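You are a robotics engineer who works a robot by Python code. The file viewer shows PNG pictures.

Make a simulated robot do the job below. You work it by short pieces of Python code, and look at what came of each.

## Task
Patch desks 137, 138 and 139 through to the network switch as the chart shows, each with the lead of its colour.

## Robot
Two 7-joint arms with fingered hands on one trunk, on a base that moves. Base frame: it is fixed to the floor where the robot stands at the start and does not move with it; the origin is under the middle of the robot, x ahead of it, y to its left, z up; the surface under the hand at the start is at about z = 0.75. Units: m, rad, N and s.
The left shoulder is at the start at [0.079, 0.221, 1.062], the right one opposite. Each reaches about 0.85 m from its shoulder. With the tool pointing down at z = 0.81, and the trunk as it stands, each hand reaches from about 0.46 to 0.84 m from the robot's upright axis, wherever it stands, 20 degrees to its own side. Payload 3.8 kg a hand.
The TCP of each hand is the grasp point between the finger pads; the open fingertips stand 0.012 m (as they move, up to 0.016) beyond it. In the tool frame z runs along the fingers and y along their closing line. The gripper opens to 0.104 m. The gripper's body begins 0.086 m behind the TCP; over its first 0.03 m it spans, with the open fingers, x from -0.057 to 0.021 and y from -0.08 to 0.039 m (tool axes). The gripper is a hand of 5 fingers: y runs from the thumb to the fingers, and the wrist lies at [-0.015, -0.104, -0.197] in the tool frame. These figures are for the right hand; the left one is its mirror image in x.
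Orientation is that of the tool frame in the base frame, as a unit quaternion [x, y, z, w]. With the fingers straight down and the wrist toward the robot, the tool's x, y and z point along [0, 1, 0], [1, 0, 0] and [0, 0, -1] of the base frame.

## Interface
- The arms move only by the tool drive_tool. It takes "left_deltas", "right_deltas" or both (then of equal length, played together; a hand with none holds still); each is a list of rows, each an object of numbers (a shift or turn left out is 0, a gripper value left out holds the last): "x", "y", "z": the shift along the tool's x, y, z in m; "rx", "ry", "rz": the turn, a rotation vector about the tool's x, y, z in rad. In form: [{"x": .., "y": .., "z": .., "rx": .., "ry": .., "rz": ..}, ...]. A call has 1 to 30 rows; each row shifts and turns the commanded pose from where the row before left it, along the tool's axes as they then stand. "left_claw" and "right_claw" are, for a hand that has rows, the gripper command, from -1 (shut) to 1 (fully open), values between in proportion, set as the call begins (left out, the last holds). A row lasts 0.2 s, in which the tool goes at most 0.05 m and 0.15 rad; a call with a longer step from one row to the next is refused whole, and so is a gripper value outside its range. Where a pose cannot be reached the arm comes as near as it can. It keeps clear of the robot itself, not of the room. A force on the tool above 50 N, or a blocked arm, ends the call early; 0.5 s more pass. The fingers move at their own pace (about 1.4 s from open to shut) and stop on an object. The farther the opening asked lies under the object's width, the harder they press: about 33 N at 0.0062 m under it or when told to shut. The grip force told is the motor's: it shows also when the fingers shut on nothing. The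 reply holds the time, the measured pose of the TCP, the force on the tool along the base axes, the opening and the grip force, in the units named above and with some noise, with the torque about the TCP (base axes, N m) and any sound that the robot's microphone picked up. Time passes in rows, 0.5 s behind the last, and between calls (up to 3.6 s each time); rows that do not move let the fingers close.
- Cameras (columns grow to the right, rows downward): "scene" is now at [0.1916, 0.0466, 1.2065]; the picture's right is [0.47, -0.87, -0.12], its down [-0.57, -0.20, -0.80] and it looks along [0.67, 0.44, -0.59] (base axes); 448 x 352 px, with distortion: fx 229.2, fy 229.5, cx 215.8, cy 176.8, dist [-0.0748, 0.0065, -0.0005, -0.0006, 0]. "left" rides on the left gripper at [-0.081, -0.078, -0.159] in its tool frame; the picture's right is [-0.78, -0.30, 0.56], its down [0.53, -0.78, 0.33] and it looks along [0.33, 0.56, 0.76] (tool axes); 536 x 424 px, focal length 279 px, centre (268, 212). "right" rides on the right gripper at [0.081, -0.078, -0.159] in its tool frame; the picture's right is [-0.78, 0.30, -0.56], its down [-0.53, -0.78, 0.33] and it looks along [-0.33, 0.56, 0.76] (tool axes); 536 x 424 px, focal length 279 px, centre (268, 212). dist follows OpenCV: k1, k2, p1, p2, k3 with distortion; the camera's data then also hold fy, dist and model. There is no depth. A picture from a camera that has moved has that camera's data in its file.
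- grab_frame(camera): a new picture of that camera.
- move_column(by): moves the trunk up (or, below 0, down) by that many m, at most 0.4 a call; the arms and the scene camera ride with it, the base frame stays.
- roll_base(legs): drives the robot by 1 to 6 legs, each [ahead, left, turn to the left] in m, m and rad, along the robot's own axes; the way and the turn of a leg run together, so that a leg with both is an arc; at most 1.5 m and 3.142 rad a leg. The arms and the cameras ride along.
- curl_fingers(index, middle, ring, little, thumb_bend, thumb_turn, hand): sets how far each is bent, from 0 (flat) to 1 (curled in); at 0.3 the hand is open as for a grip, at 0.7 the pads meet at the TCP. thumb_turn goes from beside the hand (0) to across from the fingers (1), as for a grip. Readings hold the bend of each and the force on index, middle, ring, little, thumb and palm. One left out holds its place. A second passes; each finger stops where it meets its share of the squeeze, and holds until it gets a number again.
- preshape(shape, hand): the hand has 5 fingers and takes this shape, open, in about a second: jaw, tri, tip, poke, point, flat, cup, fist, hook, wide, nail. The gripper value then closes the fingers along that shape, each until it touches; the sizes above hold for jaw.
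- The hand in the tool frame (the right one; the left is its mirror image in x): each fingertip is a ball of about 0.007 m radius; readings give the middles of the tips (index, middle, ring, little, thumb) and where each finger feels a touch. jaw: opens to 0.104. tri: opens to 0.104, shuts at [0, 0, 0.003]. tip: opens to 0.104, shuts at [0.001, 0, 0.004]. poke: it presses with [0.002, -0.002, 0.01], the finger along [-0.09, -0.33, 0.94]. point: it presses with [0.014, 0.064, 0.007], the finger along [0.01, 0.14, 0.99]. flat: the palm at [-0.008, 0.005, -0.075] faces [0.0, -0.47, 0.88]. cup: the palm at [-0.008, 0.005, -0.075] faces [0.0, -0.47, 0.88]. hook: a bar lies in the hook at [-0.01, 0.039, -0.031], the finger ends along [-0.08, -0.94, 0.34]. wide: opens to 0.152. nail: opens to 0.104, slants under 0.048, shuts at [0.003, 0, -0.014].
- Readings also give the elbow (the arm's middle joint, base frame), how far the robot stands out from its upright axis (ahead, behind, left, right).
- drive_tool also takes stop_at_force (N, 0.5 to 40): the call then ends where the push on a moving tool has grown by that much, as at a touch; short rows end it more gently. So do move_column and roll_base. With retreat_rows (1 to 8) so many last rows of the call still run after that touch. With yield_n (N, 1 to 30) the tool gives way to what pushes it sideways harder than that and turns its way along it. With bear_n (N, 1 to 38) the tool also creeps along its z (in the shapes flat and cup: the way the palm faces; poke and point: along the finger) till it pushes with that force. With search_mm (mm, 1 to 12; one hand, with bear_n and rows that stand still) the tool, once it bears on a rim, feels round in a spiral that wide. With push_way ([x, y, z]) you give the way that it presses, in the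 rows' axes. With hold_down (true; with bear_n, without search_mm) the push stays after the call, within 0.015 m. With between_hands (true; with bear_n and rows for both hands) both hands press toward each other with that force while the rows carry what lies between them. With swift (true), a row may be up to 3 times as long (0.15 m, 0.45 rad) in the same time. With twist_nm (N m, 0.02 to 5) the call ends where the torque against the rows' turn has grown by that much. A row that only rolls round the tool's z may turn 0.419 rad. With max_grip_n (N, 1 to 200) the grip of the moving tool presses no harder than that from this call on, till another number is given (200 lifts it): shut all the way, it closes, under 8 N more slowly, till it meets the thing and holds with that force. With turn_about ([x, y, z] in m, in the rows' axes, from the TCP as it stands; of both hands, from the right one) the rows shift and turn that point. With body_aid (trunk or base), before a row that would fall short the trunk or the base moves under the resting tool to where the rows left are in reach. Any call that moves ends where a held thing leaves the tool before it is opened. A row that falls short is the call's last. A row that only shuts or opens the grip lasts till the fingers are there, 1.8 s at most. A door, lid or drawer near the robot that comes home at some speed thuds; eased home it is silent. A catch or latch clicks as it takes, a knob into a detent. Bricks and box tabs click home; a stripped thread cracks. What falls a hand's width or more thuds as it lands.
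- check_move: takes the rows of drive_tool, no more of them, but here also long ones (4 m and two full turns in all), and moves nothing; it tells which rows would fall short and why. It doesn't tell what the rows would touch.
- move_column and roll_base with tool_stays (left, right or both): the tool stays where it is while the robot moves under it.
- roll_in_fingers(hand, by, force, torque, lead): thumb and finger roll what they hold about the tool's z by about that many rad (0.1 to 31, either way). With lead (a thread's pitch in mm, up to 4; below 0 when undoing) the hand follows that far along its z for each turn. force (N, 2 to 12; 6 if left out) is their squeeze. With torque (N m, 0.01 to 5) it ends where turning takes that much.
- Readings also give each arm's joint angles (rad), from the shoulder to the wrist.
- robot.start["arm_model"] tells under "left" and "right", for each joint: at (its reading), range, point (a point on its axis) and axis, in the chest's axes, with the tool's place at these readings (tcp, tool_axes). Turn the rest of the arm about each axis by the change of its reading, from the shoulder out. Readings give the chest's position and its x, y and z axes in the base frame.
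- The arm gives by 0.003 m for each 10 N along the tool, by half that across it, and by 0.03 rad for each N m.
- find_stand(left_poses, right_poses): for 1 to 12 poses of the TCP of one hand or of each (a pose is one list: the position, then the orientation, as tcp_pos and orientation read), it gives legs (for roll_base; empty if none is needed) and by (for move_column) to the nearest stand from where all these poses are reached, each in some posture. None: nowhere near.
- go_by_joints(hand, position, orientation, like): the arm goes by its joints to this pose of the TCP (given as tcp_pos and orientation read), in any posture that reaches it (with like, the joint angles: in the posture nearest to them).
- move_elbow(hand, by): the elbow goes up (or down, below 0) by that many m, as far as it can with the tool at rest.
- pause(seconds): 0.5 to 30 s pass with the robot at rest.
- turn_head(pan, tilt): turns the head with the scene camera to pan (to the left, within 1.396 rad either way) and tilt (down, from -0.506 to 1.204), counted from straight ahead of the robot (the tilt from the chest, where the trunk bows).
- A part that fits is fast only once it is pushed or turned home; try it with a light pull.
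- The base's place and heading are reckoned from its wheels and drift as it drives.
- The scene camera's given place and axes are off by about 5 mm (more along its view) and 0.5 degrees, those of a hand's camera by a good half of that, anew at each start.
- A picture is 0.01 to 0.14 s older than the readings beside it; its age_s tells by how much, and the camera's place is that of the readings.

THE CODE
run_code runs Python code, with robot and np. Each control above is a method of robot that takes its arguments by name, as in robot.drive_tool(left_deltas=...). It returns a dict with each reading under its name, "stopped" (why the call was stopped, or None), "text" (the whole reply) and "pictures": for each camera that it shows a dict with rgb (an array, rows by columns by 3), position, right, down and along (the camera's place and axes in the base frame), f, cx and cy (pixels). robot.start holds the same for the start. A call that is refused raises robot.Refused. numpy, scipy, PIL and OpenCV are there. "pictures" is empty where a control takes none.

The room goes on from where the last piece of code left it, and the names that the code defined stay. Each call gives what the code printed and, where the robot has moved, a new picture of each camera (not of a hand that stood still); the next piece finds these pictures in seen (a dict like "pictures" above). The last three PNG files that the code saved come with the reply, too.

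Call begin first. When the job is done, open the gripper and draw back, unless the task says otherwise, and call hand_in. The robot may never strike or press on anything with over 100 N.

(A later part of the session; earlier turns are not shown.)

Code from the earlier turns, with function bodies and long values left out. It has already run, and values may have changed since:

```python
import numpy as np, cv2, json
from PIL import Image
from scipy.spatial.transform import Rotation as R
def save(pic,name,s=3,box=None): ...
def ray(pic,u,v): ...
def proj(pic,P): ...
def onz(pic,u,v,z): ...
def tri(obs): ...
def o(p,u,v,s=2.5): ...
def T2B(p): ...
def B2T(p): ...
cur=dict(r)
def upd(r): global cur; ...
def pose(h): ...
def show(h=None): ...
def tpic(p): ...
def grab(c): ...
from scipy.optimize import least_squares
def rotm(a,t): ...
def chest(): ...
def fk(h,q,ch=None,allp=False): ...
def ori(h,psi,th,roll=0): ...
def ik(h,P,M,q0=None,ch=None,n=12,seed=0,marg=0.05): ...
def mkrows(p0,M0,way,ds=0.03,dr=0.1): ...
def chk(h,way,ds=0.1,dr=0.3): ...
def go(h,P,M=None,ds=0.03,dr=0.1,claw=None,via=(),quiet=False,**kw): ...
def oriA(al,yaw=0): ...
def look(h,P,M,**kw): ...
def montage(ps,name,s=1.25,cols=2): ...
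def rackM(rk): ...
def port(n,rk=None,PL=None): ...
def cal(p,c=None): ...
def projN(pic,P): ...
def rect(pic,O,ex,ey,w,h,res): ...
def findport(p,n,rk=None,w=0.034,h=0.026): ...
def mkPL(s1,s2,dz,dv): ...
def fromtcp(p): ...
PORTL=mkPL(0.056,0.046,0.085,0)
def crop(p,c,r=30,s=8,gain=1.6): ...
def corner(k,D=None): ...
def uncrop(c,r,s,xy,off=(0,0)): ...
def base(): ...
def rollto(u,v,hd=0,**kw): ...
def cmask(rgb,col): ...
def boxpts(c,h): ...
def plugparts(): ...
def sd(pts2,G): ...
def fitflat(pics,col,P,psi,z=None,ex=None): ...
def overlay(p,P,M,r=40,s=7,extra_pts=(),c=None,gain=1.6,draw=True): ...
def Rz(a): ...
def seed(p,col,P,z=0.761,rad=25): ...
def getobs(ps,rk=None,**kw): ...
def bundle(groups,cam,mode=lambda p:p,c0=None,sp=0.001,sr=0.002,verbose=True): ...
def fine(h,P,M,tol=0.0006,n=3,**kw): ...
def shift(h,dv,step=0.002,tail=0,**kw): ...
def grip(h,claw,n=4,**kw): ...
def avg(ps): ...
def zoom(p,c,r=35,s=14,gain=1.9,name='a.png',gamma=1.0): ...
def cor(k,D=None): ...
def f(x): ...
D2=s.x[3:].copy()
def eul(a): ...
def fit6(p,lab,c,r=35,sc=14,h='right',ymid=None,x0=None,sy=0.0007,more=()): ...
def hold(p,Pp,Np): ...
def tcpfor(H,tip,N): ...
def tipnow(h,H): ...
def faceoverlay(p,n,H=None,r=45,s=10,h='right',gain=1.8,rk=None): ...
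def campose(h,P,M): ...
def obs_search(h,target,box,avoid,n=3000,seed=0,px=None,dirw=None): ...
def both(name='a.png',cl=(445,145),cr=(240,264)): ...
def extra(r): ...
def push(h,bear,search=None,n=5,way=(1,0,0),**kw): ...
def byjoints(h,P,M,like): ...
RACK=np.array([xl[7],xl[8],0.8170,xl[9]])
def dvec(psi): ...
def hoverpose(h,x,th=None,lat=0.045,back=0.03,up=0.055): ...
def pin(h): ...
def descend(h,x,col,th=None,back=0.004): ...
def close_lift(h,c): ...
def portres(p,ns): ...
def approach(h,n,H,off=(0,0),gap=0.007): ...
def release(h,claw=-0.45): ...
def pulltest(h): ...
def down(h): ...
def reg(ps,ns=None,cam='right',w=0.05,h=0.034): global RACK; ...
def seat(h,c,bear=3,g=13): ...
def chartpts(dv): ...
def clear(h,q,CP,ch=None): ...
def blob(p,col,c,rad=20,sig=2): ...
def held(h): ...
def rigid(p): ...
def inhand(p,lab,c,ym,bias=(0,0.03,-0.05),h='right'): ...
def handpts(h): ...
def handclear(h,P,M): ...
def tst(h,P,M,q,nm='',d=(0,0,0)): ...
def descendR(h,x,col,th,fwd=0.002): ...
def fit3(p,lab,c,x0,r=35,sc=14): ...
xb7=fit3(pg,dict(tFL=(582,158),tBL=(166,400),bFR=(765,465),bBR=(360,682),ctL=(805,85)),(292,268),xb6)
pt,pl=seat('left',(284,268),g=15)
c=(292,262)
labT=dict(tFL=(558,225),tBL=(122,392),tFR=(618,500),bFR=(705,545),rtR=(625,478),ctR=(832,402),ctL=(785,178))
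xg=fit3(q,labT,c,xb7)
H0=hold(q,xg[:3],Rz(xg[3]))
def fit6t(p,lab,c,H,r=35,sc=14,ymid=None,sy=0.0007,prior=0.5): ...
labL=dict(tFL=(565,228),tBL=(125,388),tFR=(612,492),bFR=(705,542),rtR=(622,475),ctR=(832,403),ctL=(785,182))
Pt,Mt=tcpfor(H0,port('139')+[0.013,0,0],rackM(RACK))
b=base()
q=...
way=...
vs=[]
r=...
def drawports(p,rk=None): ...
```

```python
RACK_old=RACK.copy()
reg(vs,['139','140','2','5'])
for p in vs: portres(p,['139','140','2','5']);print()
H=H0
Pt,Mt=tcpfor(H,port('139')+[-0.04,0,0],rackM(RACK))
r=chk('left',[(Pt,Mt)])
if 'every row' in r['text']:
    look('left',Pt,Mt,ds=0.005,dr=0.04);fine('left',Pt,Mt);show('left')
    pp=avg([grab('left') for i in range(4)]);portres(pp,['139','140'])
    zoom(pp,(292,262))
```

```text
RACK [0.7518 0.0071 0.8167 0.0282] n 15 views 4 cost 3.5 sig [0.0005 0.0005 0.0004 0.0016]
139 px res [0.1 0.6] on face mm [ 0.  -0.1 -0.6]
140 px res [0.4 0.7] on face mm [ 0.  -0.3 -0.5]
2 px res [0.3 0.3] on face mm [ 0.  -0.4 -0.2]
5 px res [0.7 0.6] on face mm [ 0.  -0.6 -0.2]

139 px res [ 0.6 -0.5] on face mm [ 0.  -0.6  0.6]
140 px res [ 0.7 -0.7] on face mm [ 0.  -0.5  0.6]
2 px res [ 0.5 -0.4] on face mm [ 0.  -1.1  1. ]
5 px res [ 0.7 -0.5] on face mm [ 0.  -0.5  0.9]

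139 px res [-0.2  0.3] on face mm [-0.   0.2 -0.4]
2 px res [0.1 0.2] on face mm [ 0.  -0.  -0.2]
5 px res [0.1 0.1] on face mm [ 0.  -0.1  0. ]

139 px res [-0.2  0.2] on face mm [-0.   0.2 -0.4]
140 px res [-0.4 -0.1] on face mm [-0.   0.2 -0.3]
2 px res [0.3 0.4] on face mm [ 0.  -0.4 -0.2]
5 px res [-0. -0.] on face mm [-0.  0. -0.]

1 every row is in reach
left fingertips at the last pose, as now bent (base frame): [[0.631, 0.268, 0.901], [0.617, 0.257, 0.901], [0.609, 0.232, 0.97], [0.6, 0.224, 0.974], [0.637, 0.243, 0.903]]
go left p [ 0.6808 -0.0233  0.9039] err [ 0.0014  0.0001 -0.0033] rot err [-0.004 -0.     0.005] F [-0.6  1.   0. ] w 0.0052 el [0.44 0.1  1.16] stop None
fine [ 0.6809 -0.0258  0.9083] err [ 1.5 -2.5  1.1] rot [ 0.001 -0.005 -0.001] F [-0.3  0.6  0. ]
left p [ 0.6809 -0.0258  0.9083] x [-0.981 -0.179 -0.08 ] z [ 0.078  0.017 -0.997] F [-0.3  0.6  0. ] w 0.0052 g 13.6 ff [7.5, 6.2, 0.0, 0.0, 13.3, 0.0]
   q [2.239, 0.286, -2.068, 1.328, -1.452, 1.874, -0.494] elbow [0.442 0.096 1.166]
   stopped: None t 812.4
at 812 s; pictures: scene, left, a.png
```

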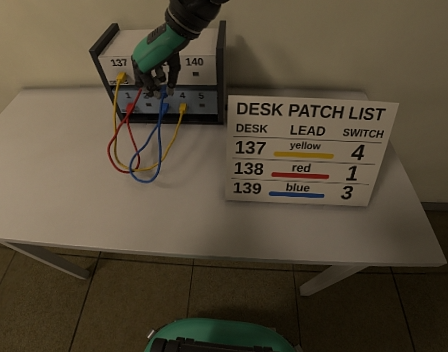

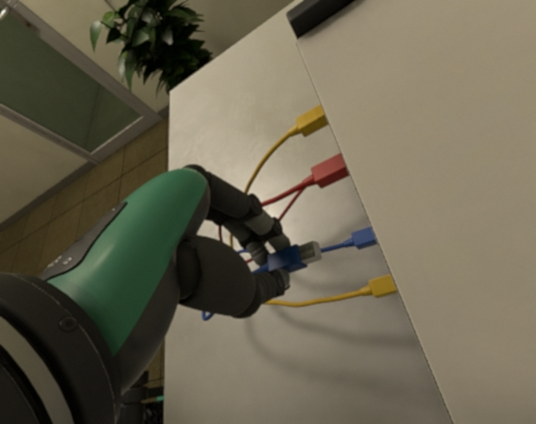

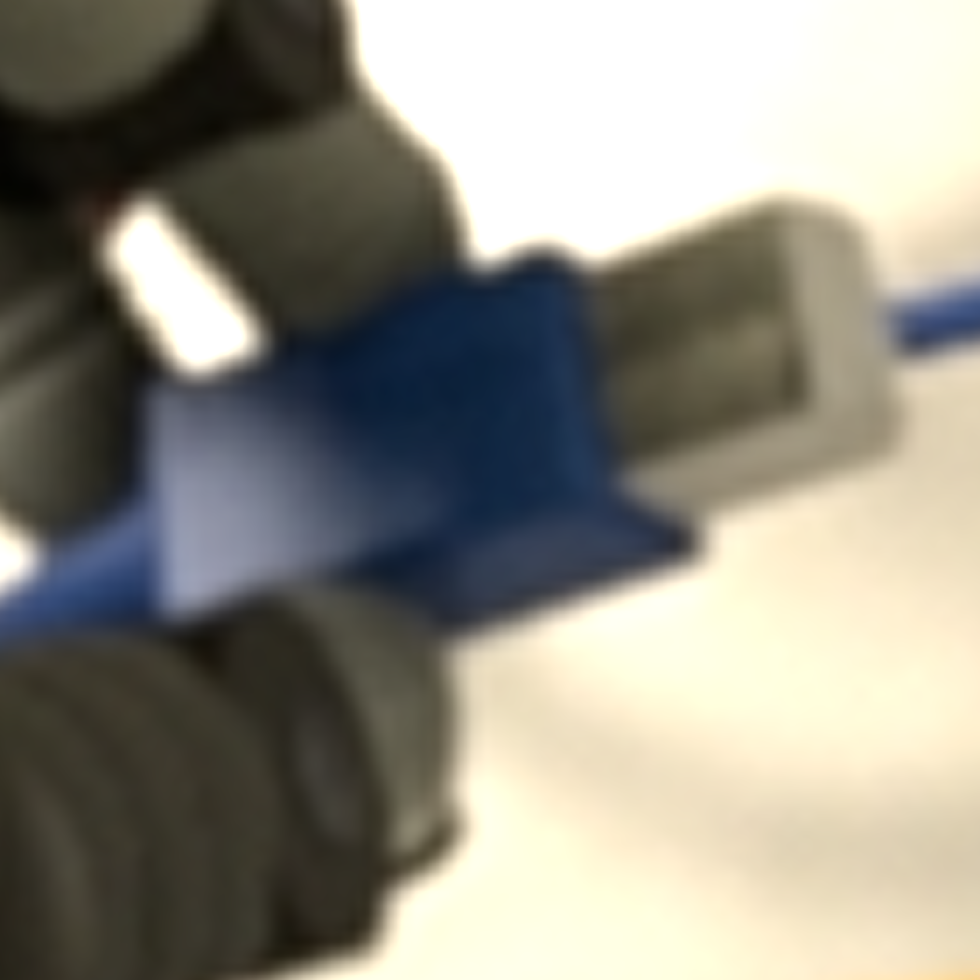

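```python
labP=dict(tFL=(570,238),tBL=(135,392),tFR=(615,500),bFR=(712,552),rtR=(625,480),ctR=(828,412),ctL=(785,192))
Hx=fit6t(pp,labP,c,H0,ymid=[0,0.0003,0.0035],prior=0.03)
tipH=lambda H:H[0]+H[1]@np.array([D2[0]/2+D2[3],0,0])
print((tipH(H0)*1000).round(1),(tipH(Hx)*1000).round(1))
H=(H0[0]+np.array([0,-0.0003,0.0003]),H0[1])
pq=approach('left','139',H);show('left')
Image.fromarray(faceoverlay(pq,'139',H,r=60,s=8,h='left',gain=1.4)).save('a.png')
```

```text
d [0.5 0.4 2.1] ypr [-0.011  0.032 -0.027] sig [0.0006 0.0006 0.0013 0.0111 0.0196 0.0221] rms 1.17
[-32.6  -3.6   8. ] [-32.1  -3.5   9.3]
go left p [ 0.701  -0.0213  0.907 ] err [-0.0002  0.0018 -0.0005] rot err [ 0.001 -0.005 -0.001] F [-0.6 -1.1 -0.5] w 0.0052 el [0.45 0.09 1.16] stop None
go left p [ 0.7122 -0.0244  0.9073] err [-0.0001 -0.0014 -0.0002] rot err [ 0.     0.003 -0.001] F [-0.  -0.1 -0.6] w 0.0052 el [0.45 0.08 1.15] stop None
fine [ 0.7122 -0.022   0.9081] err [-0.1  1.   0.6] rot [ 0.001 -0.005 -0.001] F [0.3 0.1 0. ]
tip-port [-7.1  1.   0.8]
left p [ 0.7122 -0.022   0.9081] x [-0.981 -0.179 -0.08 ] z [ 0.078  0.017 -0.997] F [0.3 0.1 0. ] w 0.0052 g 13.3 ff [7.6, 6.1, 0.0, 0.0, 13.3, 0.0]
   q [2.19, 0.211, -2.077, 1.134, -1.482, 1.864, -0.607] elbow [0.45  0.078 1.153]
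   stopped: None t 816.9
at 817 s; pictures: scene, left, a.png
```

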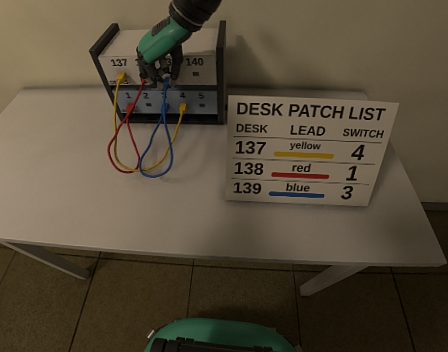

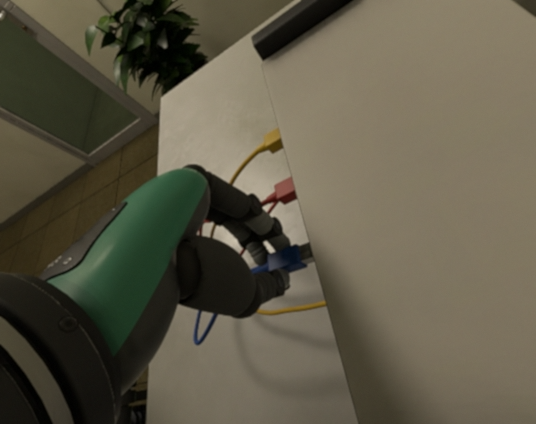

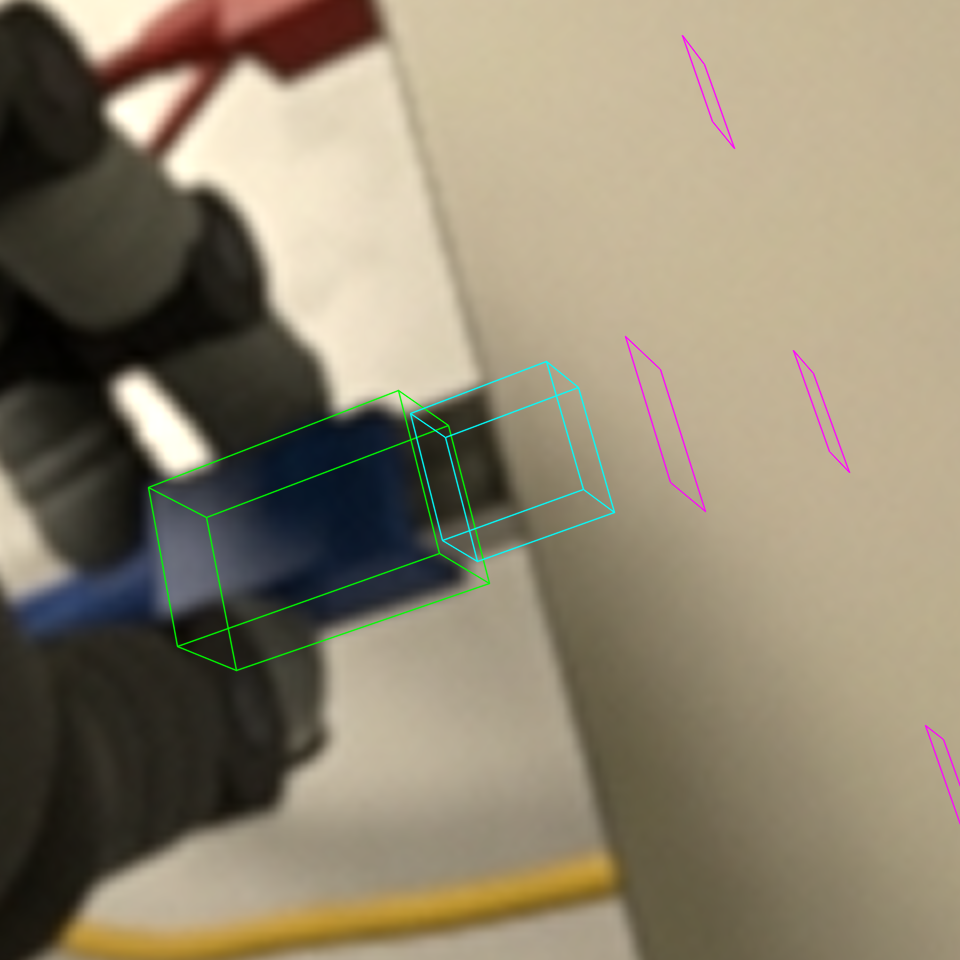

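```python
r=shift('left',[0.014,-0.0006,-0.0006],0.0006,stop_at_force=2)
print('tip-port',((tipnow('left',H)-port('139'))*1000).round(1),r.get('left_touch'))
```

```text
shift [ 0.7205 -0.0218  0.9072] moved [ 8.3  0.2 -0.9] F [-0.7 -0.8 -0.2] w 0.0051 ff [7.3, 5.7, 0.1, 0.0, 13.4, 0.0] stop stopped in row 18 (left hand): the force on the tool changed by as much as was asked; the commanded pose now lies on the row's line, as far along as the tool got
tip-port [ 1.2  1.2 -0.1] [[-0.0093, 0.0086, 0.0035], [0.0082, 0.0083, 0.0046], None, None, [0.0, -0.0058, 0.0041]]
at 821 s; pictures: scene, left
```

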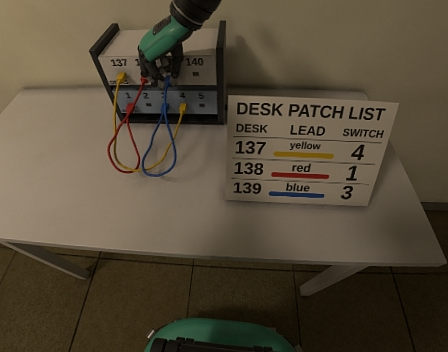

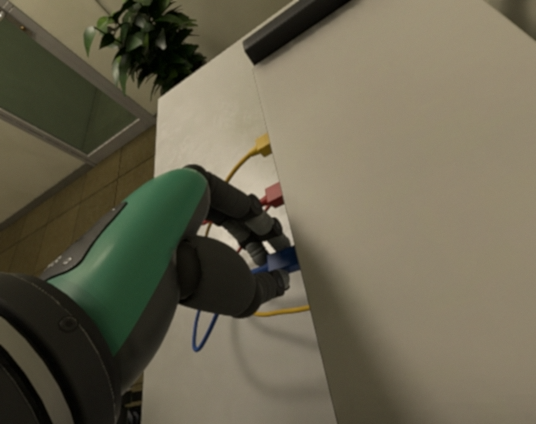

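```python
r=push('left',17,3)
print('tip-port',((tipnow('left',H)-port('139'))*1000).round(1),r.get('left_touch'));print(r['text'][-700:])
```

```text
push [ 0.7287 -0.0199  0.9076] moved [8.3 1.9 0.4] F [-6.2  0.4  0.3] w 0.0047 ff [8.5, 11.5, 0.0, 0.1, 15.1, 0.0] stop stopped in row 5 (left hand): it sank and bears again, or is held from two sides; the commanded pose is now the measured one t 836.8
  >> the left tool went since the first touch: [0.0048, 0.0044, 0.0015]
tip-port [ 8.5  5.8 -2.9] [[-0.0077, 0.0055, 0.0035], [0.0073, 0.0089, 0.0049], None, None, [0.002, -0.0062, 0.0029]]
-0.0613], [0.0007, -0.0225, 0.0028]]
right_joint angles: [2.094, 1.417, -1.189, 1.632, -1.765, 1.628, -2.592]
right_elbow: [0.496, -0.5277, 1.0923]
left joints allow a turn about the tool's z of: [2.269, -0.175]
the left tool went since the first touch: [0.0048, 0.0044, 0.0015]
trunk travel left (down, up): [-0.149, 0.307]
robot x, y, heading: [0.1582, -0.1201, 0.412]
stands out: [0.704, 0.374, 0.333, 0.564]
chest position: [0.1957, -0.1083, 1.0708]
chest axes: [[0.8886, 0.3889, -0.2432], [-0.4009, 0.9161, 0.0001], [0.2228, 0.0974, 0.97]]
head pan, tilt: [0.101, 0.702]
stopped in row 5 (left hand): it sank and bears again, or is held from two sides; the commanded pose is now the measured one
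at 837 s; pictures: scene, left
```

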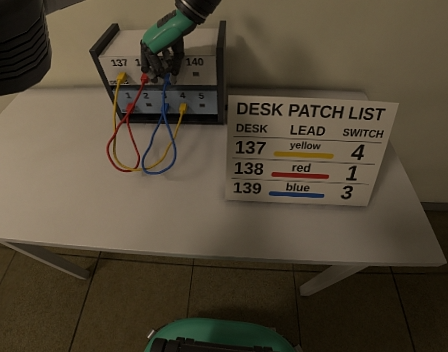

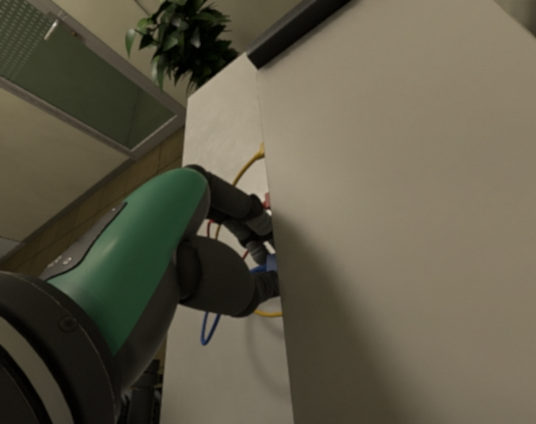

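```python
show('left');P,M=pose('left')
Pt,Mt=tcpfor(H,port('139'),rackM(RACK));print('rot err',R.from_matrix(M@Mt.T).as_rotvec().round(3),'tcp-target',((P-Pt)*1000).round(1),B2T(cur['left_moment']))
sc=avg([grab('scene') for i in range(4)]);lp=avg([grab('left') for i in range(3)])
montage([crop(sc,(163,80),28,12,2.2)[0],crop(lp,(275,262),42,8,1.8)[0]],'a.png',1,2);show('right')
```

```text
left p [ 0.7287 -0.0199  0.9076] x [-0.968 -0.251  0.012] z [-0.024  0.046 -0.999] F [-4.9  0.3  0.2] w 0.0047 g 15.0 ff [8.5, 11.5, 0.0, 0.1, 15.1, 0.0]
   q [2.091, 0.052, -2.089, 0.768, -1.482, 1.972, -0.782] elbow [0.461 0.033 1.127]
   stopped: stopped in row 5 (left hand): it sank and bears again, or is held from two sides; the commanded pose is now the measured one t 836.8
rot err [0.029 0.096 0.074] tcp-target [9.4 3.1 0.1] [0.   0.   0.02]
right p [ 0.607  -0.6528  1.0986] x [0.36  0.928 0.097] z [ 0.036  0.091 -0.995] F [-0.6 -0.3  0.6] w 0.0334 g 0.1 ff [0.0, 0.0, 0.0, 0.0, 0.0, 0.0]
   q [2.094, 1.417, -1.189, 1.632, -1.765, 1.628, -2.592] elbow [ 0.241 -0.683  1.092]
   stopped: stopped in row 5 (left hand): it sank and bears again, or is held from two sides; the commanded pose is now the measured one t 836.8
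at 837 s; pictures: a.png
```

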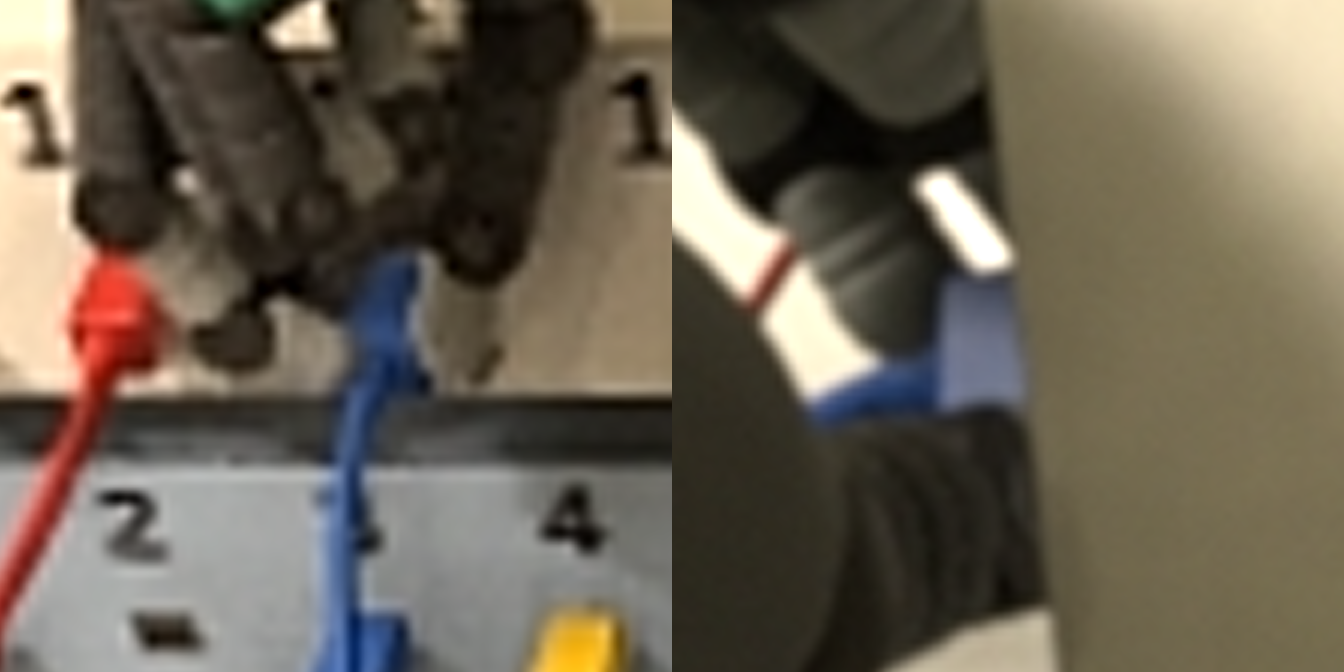

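```python
P0,M0=pose('left')
Pt,Mt=tcpfor(H,port('139')+[0.0085,0.0008,0],rackM(RACK))
rv=R.from_matrix(Mt@M0.T).as_rotvec()
for f in(0.5,1.0):
    P=P0+f*(Pt-P0);M=R.from_rotvec(f*rv).as_matrix()@M0
    r=go('left',P,M,ds=0.0005,dr=0.012,stop_at_force=6)
    r=upd(robot.pause(seconds=0.5));print('F',B2T(r['left_mean force']).round(1),r['left_finger forces'],'tip-port',((tipnow('left',H)-port('139'))*1000).round(1),r['left_joint angles'])
lp=avg([grab('left') for i in range(3)]);sc=avg([grab('scene') for i in range(4)])
montage([crop(sc,(163,80),28,12,2.2)[0],crop(lp,(275,262),42,8,1.8)[0]],'a.png',1,2)
```

```text
go left p [ 0.7285 -0.0204  0.9074] err [ 0.0003  0.0007 -0.0002] rot err [0.005 0.007 0.   ] F [-7.9  3.2  1.3] w 0.0047 el [0.46 0.05 1.14] stop None
F [-7.3  2.8  1.8] [9.3, 13.3, 0.1, 0.1, 14.6, 0.0] tip-port [ 8.8  4.  -1.7] [2.121, 0.106, -2.079, 0.888, -1.492, 1.925, -0.73]
go left p [ 0.7258 -0.0199  0.9077] err [-0.002   0.0023  0.0002] rot err [ 0.     0.001 -0.004] F [-4.   2.2 -0.6] w 0.0047 el [0.46 0.07 1.15] stop None
F [-4.7  3.2  0.2] [9.5, 12.3, 0.1, 0.0, 14.5, 0.0] tip-port [6.5 2.9 0.1] [2.155, 0.173, -2.068, 1.026, -1.506, 1.869, -0.674]
at 841 s; pictures: scene, left, a.png
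```

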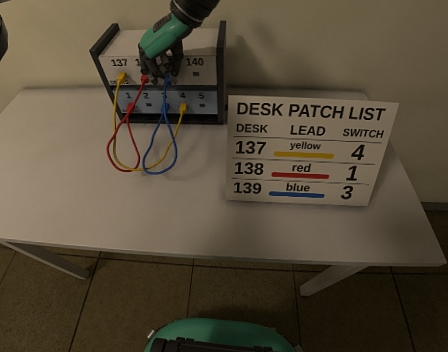

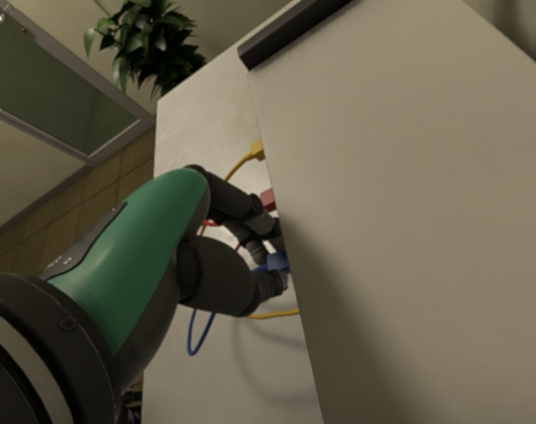

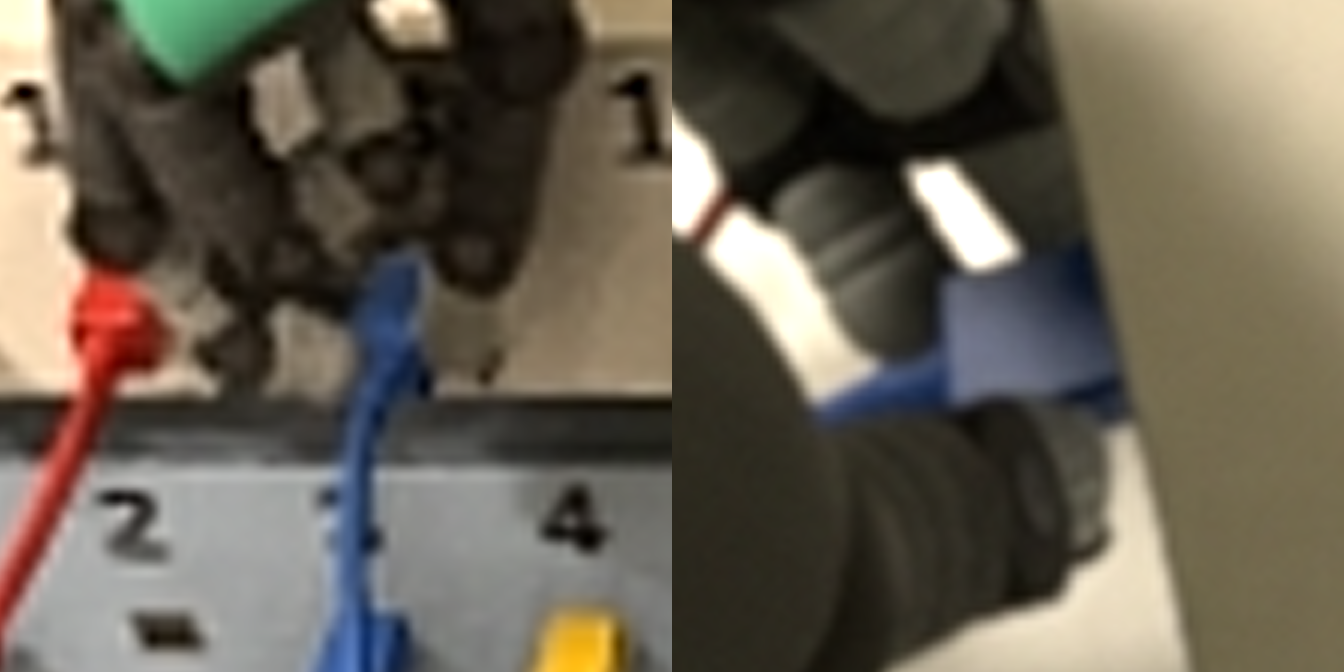

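```python
P0,M0=pose('left')
Rr=R.from_rotvec([0,-0.035,0.02]).as_matrix();piv=port('139')+[-0.005,0,0]
r=go('left',piv+Rr@(P0-piv),Rr@M0,ds=0.0005,dr=0.01,stop_at_force=6)
r=push('left',18,None,n=14)
print('tip-port',((tipnow('left',H)-port('139'))*1000).round(1),r.get('left_touch'));show('left')
```

```text
go left p [ 0.726  -0.0218  0.9058] err [ 0.0005 -0.0013 -0.0011] rot err [ 0.003 -0.002 -0.001] F [-4.1  0.5  0.7] w 0.0047 el [0.46 0.07 1.15] stop None
push [ 0.7311 -0.023   0.909 ] moved [ 5.  -1.2  3.2] F [-14.1   2.2   1.6] w 0.0051 ff [9.4, 23.1, 0.0, 0.0, 14.6, 0.1] stop None t 845.4
tip-port [11.9  0.7  2.4] [[-0.0087, 0.0084, 0.0044], [0.0071, 0.0096, 0.0064], None, None, [0.0021, -0.0045, 0.0029]]
left p [ 0.7311 -0.023   0.909 ] x [-0.974 -0.202 -0.101] z [ 0.1    0.014 -0.995] F [-17.7   3.1   2.6] w 0.0051 g 14.9 ff [9.4, 23.1, 0.0, 0.0, 14.6, 0.1]
   q [2.147, 0.159, -2.068, 1.0, -1.513, 1.862, -0.649] elbow [0.456 0.062 1.143]
   stopped: None t 845.4
at 845 s; pictures: scene, left
```

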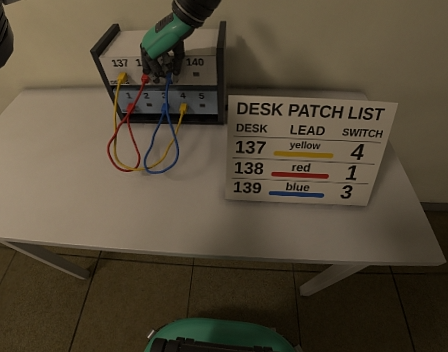

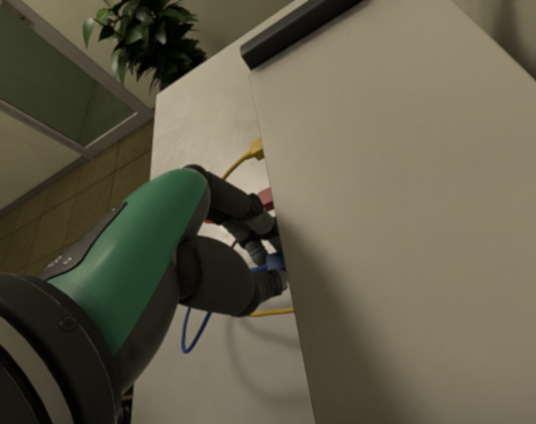

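```python
lp=avg([grab('left') for i in range(3)]);sc=avg([grab('scene') for i in range(4)])
r=push('left',21,None,n=12)
print('tip-port',((tipnow('left',H)-port('139'))*1000).round(1),r.get('left_touch'));show('left')
lp2=avg([grab('left') for i in range(3)]);sc2=avg([grab('scene') for i in range(4)])
montage([crop(sc,(163,80),28,9,2.2)[0],crop(lp,(275,262),42,6,1.8)[0],crop(sc2,(163,80),28,9,2.2)[0],crop(lp2,(275,262),42,6,1.8)[0]],'a.png',1,2)
```

```text
push [ 0.7315 -0.0226  0.9089] moved [ 0.4  0.4 -0.1] F [-19.7   2.7   2.3] w 0.0052 ff [9.3, 25.6, 0.1, 0.0, 14.3, 0.0] stop None t 848.1
tip-port [12.3  1.1  2.2] [[-0.0089, 0.008, 0.0041], [0.0071, 0.0086, 0.0077], None, None, [0.0022, -0.0044, 0.0024]]
left p [ 0.7315 -0.0226  0.9089] x [-0.974 -0.202 -0.099] z [ 0.098  0.014 -0.995] F [-21.    2.5   1.9] w 0.0052 g 14.7 ff [9.3, 25.6, 0.1, 0.0, 14.3, 0.0]
   q [2.143, 0.152, -2.068, 0.983, -1.515, 1.862, -0.66] elbow [0.456 0.061 1.14 ]
   stopped: None t 848.1
at 848 s; pictures: scene, a.png
```

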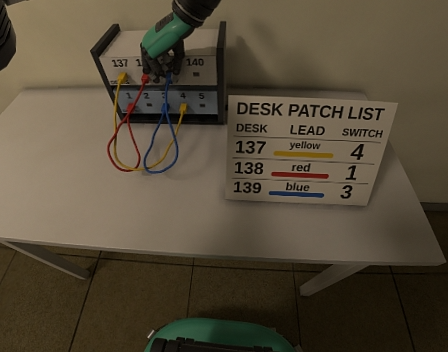

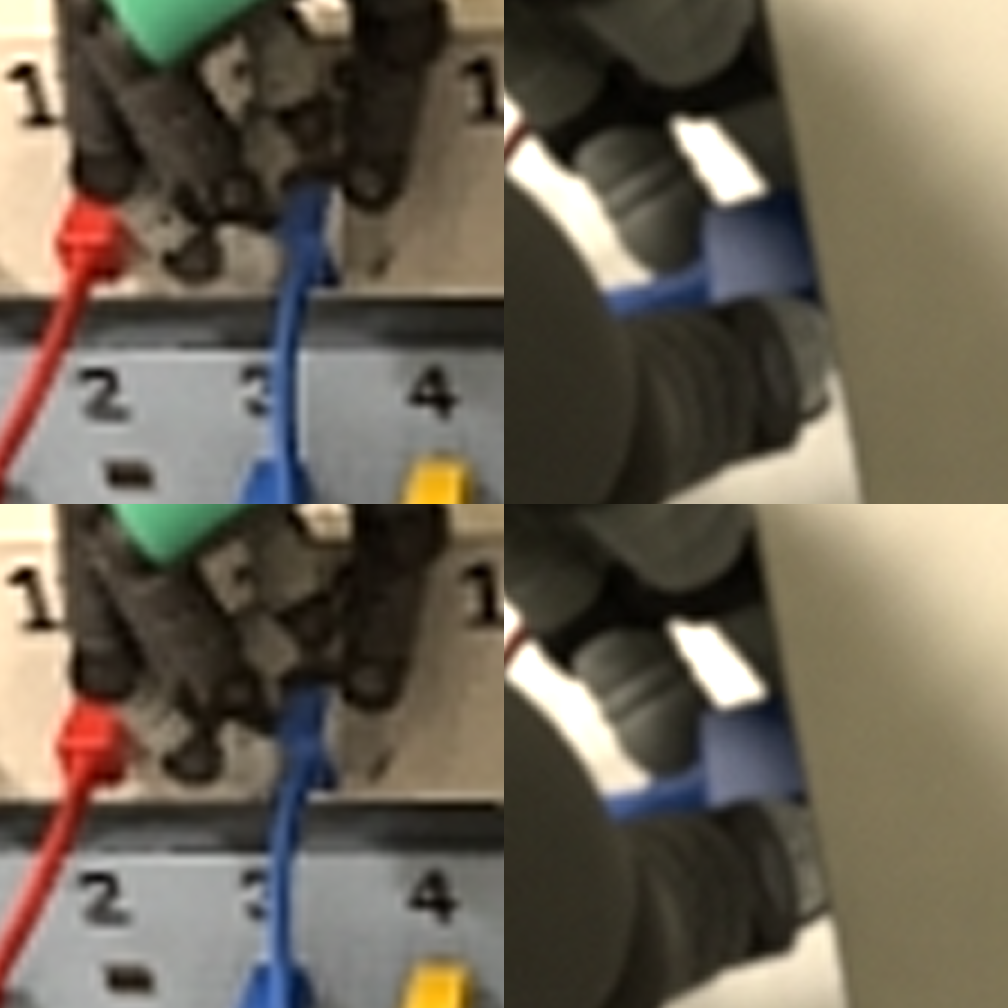

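```python
zoom(lp2,(275,235),r=55,s=9,gain=1.7)
q=cal(lp2);Mr=rackM(RACK)
for n in('139','138'):
    Pc=port(n)-Mr[:,0]*D2[0]/2
    print(n,{k:((projN(q,Pc+Mr@cor(k))-np.array([275-55,235-55])+0.5)*9).round() for k in('tBL','tBR')})
print('edge',[((projN(q,port('139')+Mr@np.array([0,v,0.043]))-np.array([275-55,235-55])+0.5)*9).round() for v in(-0.01,0.03)])
```

```text
139 {'tBL': array([430., 686.]), 'tBR': array([458., 866.])}
138 {'tBL': array([339., 118.]), 'tBR': array([361., 256.])}
edge [array([539., 670.]), array([442., 138.])]
at 848 s; pictures: a.png
```

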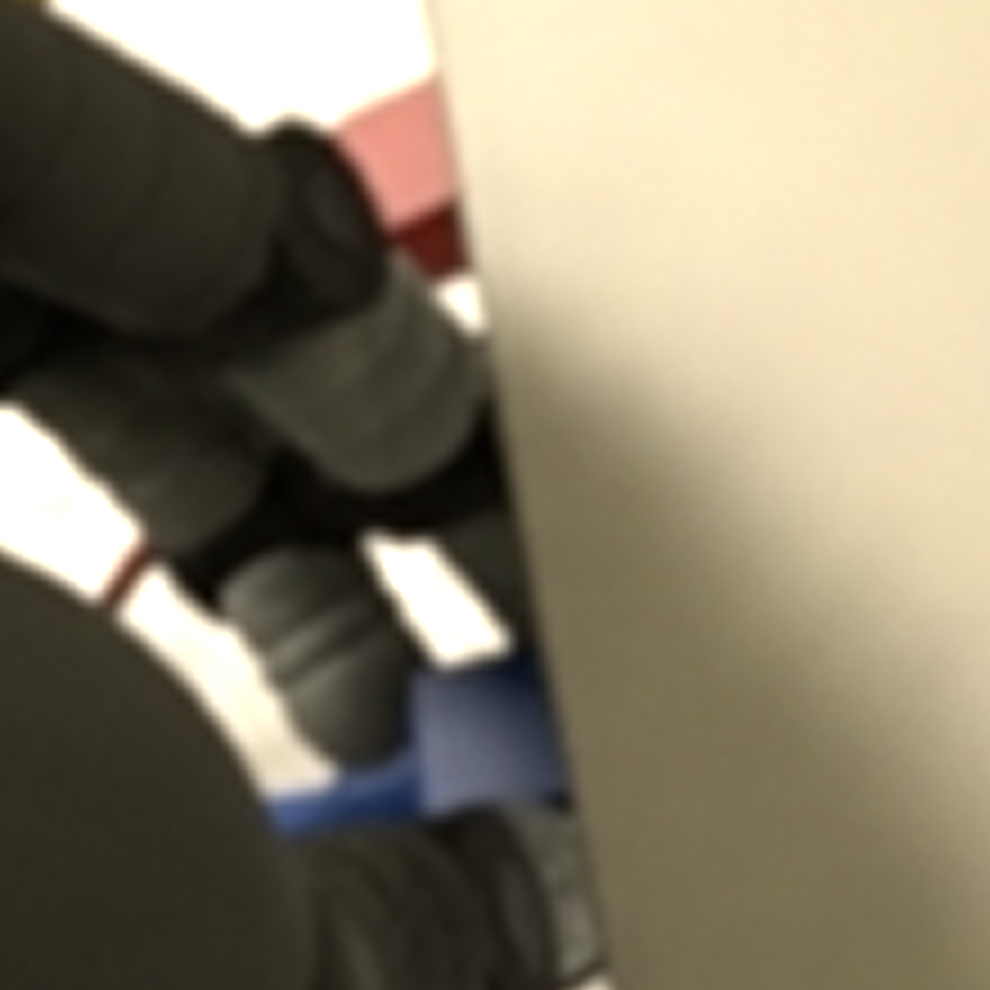

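```python
def wig(h,offs,bear):
    p,m=pose(h);w=[float(a) for a in m.T@rackM(RACK)[:,0]]
    rows=[]
    for dv,dr in offs:
        a=m.T@np.array(dv);b=m.T@np.array(dr)
        rows.append(dict(x=float(a[0]),y=float(a[1]),z=float(a[2]),rx=float(b[0]),ry=float(b[1]),rz=float(b[2])))
    r=upd(robot.drive_tool(**{h+'_deltas':rows+[{}]*3},bear_n=bear,push_way=w));p2,m=pose(h)
    print('wig',p2,'moved',((p2-p)*1000).round(1),'F',B2T(r.get(h+'_mean force',r[h+'_wrist_force'])).round(1),'ff',r[h+'_finger forces'],'stop',r['stopped']);extra(r)
    print('tip-port',((tipnow(h,H)-port('139'))*1000).round(1));return r
r=wig('left',[((0,0.0004,0.0003),(0,0,0.008))]*4,20)
```

```text
wig [ 0.7324 -0.0226  0.9098] moved [1.  0.  0.9] F [-18.    0.9   0.1] ff [7.9, 23.6, 0.0, 0.0, 14.7, 0.0] stop None
  >> heard: snap
tip-port [13.1  2.1  3. ]
at 850 s; pictures: scene
```

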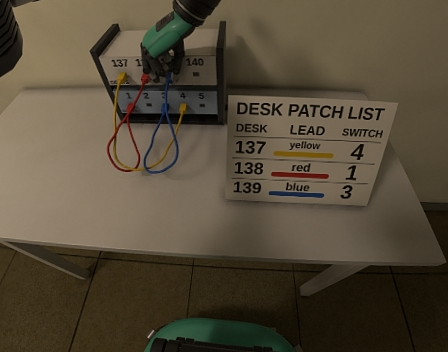

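```python
F=pulltest('left')
if F[0]<2.5: F=pulltest('left')
print('tip-port',((tipnow('left',H)-port('139'))*1000).round(1));show('left')
```

```text
shift [ 0.7316 -0.0216  0.9091] moved [-0.9  1.  -0.7] F [-5.6 -1.3  1. ] w 0.0048 ff [7.8, 14.1, 0.0, 0.1, 16.0, 0.0] stop stopped in row 2 (left hand): the force on the tool changed by as much as was asked; the commanded pose now lies on the row's line, as far along as the tool got
pull [-5.  -1.   2.2] [ 0.7314 -0.0214  0.9091]
shift [ 0.7313 -0.0223  0.9092] moved [-0.2 -0.9  0.1] F [ 0.7 -0.7  2.5] w 0.0045 ff [7.7, 11.6, 0.1, 0.0, 17.4, 0.0] stop stopped in row 8 (left hand): the force on the tool changed by as much as was asked; the commanded pose now lies on the row's line, as far along as the tool got
pull [ 0.3 -2.5  2.8] [ 0.7313 -0.0223  0.9092]
shift [ 0.731  -0.0223  0.9091] moved [-0.3  0.  -0.1] F [ 1.7 -2.1  1.9] w 0.0045 ff [7.7, 10.3, 0.0, 0.0, 17.3, 0.0] stop stopped in row 7 (left hand): the force on the tool changed by as much as was asked; the commanded pose now lies on the row's line, as far along as the tool got
pull [ 0.9 -2.1  2.5] [ 0.731  -0.0222  0.909 ]
shift [ 0.7308 -0.0224  0.909 ] moved [-0.2 -0.2  0. ] F [ 0.5 -1.4  1.9] w 0.0045 ff [8.2, 10.2, 0.0, 0.0, 16.8, 0.0] stop stopped in row 5 (left hand): the force on the tool changed by as much as was asked; the commanded pose now lies on the row's line, as far along as the tool got
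pull [ 1.3 -0.2  2. ] [ 0.7307 -0.0225  0.909 ]
shift [ 0.7304 -0.0227  0.9071] moved [-0.3 -0.2 -1.9] F [ 1.  -2.5  2. ] w 0.0044 ff [7.9, 9.9, 0.1, 0.1, 17.1, 0.0] stop stopped in row 5 (left hand): the force on the tool changed by as much as was asked; the commanded pose now lies on the row's line, as far along as the tool got
pull [ 1.4 -1.8  2.5] [ 0.7305 -0.0226  0.907 ]
shift [ 0.7304 -0.0227  0.907 ] moved [-0.1 -0.2  0. ] F [ 0.6 -1.6  2.4] w 0.0044 ff [8.0, 10.0, 0.0, 0.1, 16.8, 0.0] stop stopped in row 5 (left hand): the force on the tool changed by as much as was asked; the commanded pose now lies on the row's line, as far along as the tool got
pull [ 1.6 -1.4  2. ] [ 0.7304 -0.0226  0.907 ]
shift [ 0.7303 -0.0228  0.907 ] moved [-0.1 -0.2  0. ] F [ 1.8 -1.4  2.4] w 0.0044 ff [8.1, 9.8, 0.1, 0.0, 16.8, 0.0] stop stopped in row 4 (left hand): the force on the tool changed by as much as was asked; the commanded pose now lies on the row's line, as far along as the tool got
pull [ 1.1 -1.2  2.5] [ 0.7303 -0.0227  0.9069]
shift [ 0.7302 -0.0225  0.9069] moved [-0.1  0.2  0. ] F [ 0.8 -1.4  1.3] w 0.0044 ff [7.6, 9.5, 0.0, 0.0, 17.3, 0.0] stop stopped in row 8 (left hand): the force on the tool changed by as much as was asked; the commanded pose now lies on the row's line, as far along as the tool got
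pull [ 1.5 -1.8  2.5] [ 0.7302 -0.0225  0.9069]
shift [ 0.7301 -0.0226  0.9071] moved [-0.1 -0.1  0.2] F [ 1.5 -1.4  2. ] w 0.0044 ff [7.6, 9.5, 0.0, 0.1, 17.3, 0.1] stop stopped in row 5 (left hand): the force on the tool changed by as much as was asked; the commanded pose now lies on the row's line, as far along as the tool got
pull [ 2.1 -1.7  2.5] [ 0.7301 -0.0225  0.9071]
tip-port [10.9  2.2  0.7]
left p [ 0.7301 -0.0225  0.9071] x [-0.968 -0.228 -0.107] z [ 0.107  0.012 -0.994] F [ 2.3 -1.8  1.6] w 0.0044 g 14.6 ff [7.6, 9.4, 0.0, 0.0, 17.2, 0.0]
   q [2.149, 0.173, -2.056, 1.014, -1.511, 1.871, -0.614] elbow [0.456 0.067 1.142]
   stopped: None t 868.7
at 869 s; pictures: scene
```

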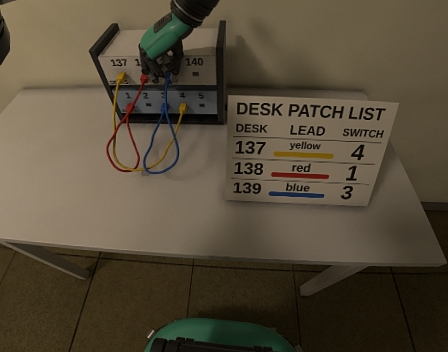

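```python
r=release('left',-0.5);show('left')
upd(robot.pause(seconds=1))
lp3=avg([grab('left') for i in range(3)])
q=cal(lp3);Mr=rackM(RACK)
im,Mx=crop(lp3,projN(q,port('139')+[-0.02,0.03,0]),85,6,1.5)
for n in('137','138','139','1','3','4'):
    Pc=port(n)-Mr[:,0]*D2[0]/2
    for k in('tBL','tBR','tFL','tFR'):
        a=projN(q,Pc+Mr@cor(k))@Mx[:,:2].T+Mx[:,2];cv2.circle(im,tuple(int(round(t)) for t in a),3,(0,255,0),-1)
Image.fromarray(im).save('a.png')
```

```text
grip w 0.0277 g 0.1 ff [0.1, 0.0, 0.0, 0.1, 0.0, 0.0] F [ 0.5 -0.5  0.4] p [ 0.7305 -0.0208  0.9082] tips [-0.0088, 0.0197, 0.0043] [0.0004, -0.0209, 0.003] None
go left p [ 0.6803 -0.0207  0.9755] err [-0.0002  0.0001 -0.0027] rot err [-0.    -0.     0.003] F [-0.2 -1.   0.5] w 0.0277 el [0.43 0.09 1.21] stop None
left p [ 0.6803 -0.0207  0.9755] x [-0.966 -0.233 -0.109] z [ 0.109  0.012 -0.994] F [-0.2 -1.   0.5] w 0.0277 g 0.0 ff [0.0, 0.0, 0.1, 0.0, 0.1, 0.0]
   q [2.396, 0.258, -2.122, 1.283, -1.326, 1.915, -0.525] elbow [0.43  0.094 1.208]
   stopped: None t 874.3
at 875 s; pictures: scene, left, a.png
```

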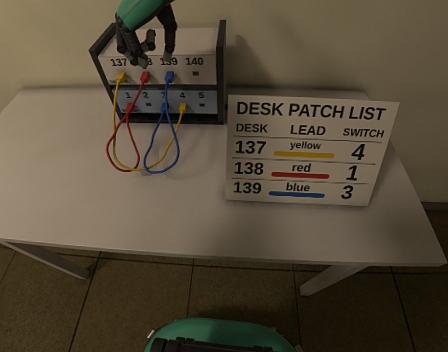

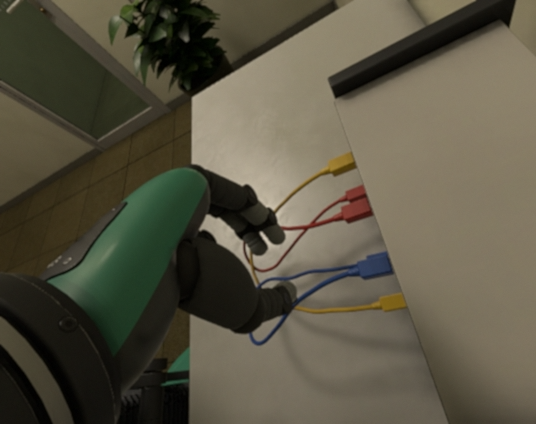

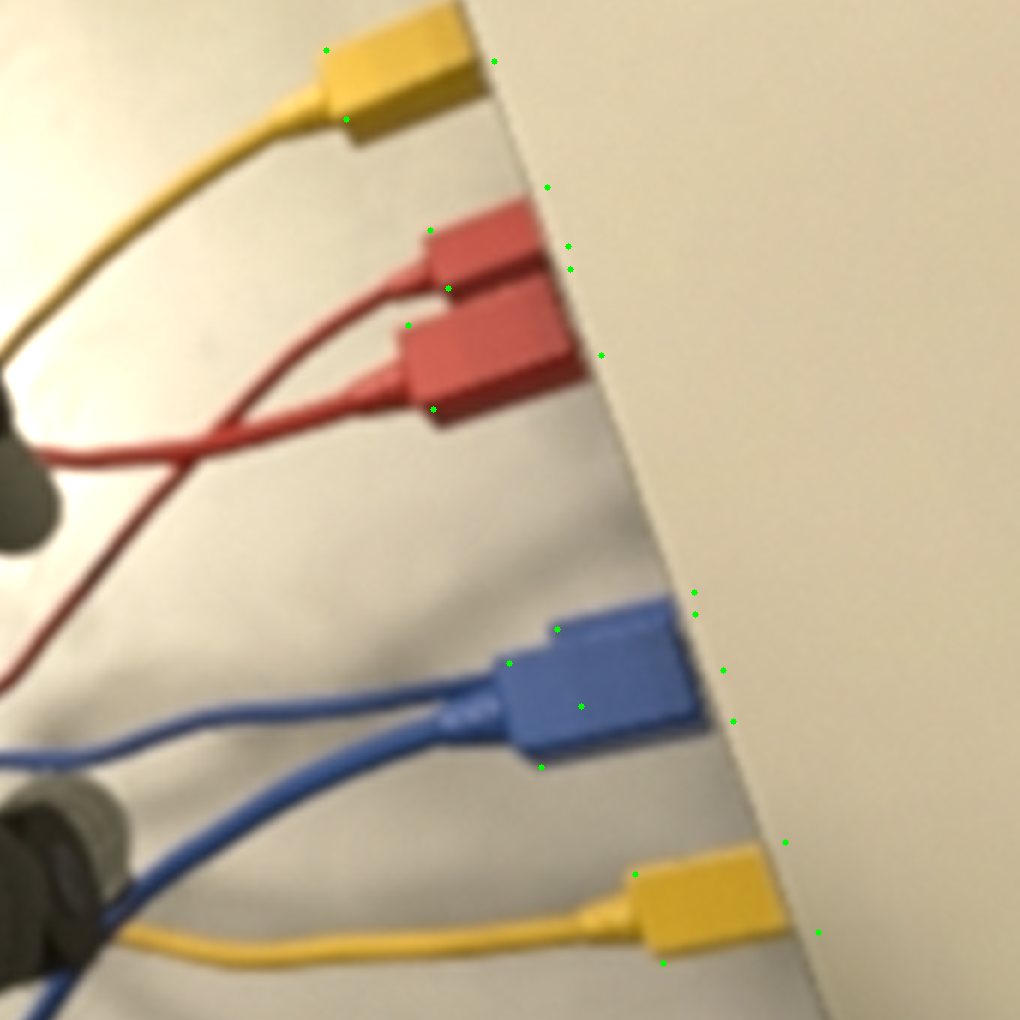

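```python
p,m=pose('left')
P=np.array([0.645,-0.045,0.955]);M=ori('left',-0.05,0.05)
r=chk('left',[(P,M)])
if 'every row' in r['text']:
    look('left',P,M,ds=0.01,dr=0.06)
    lp4=avg([grab('left') for i in range(4)]);print(cal(lp4)['position'])
    Image.fromarray(crop(lp4,projN(cal(lp4),port('139')+[-0.01,0.03,-0.01]),75,7,1.5)[0]).save('a.png')
```

```text
1 every row is in reach
left fingertips at the last pose, as now bent (base frame): [[0.61, 0.24, 0.952], [0.593, 0.234, 0.951], [0.585, 0.202, 1.01], [0.575, 0.197, 1.015], [0.616, 0.199, 0.952]]
go left p [ 0.6439 -0.0465  0.9563] err [-0.0011 -0.0015  0.0013] rot err [ 0.008 -0.005 -0.003] F [-0.2 -0.1 -0.4] w 0.0277 el [0.42 0.11 1.21] stop None
[ 0.7132 -0.1298  1.1234]
at 877 s; pictures: scene, left, a.png
```

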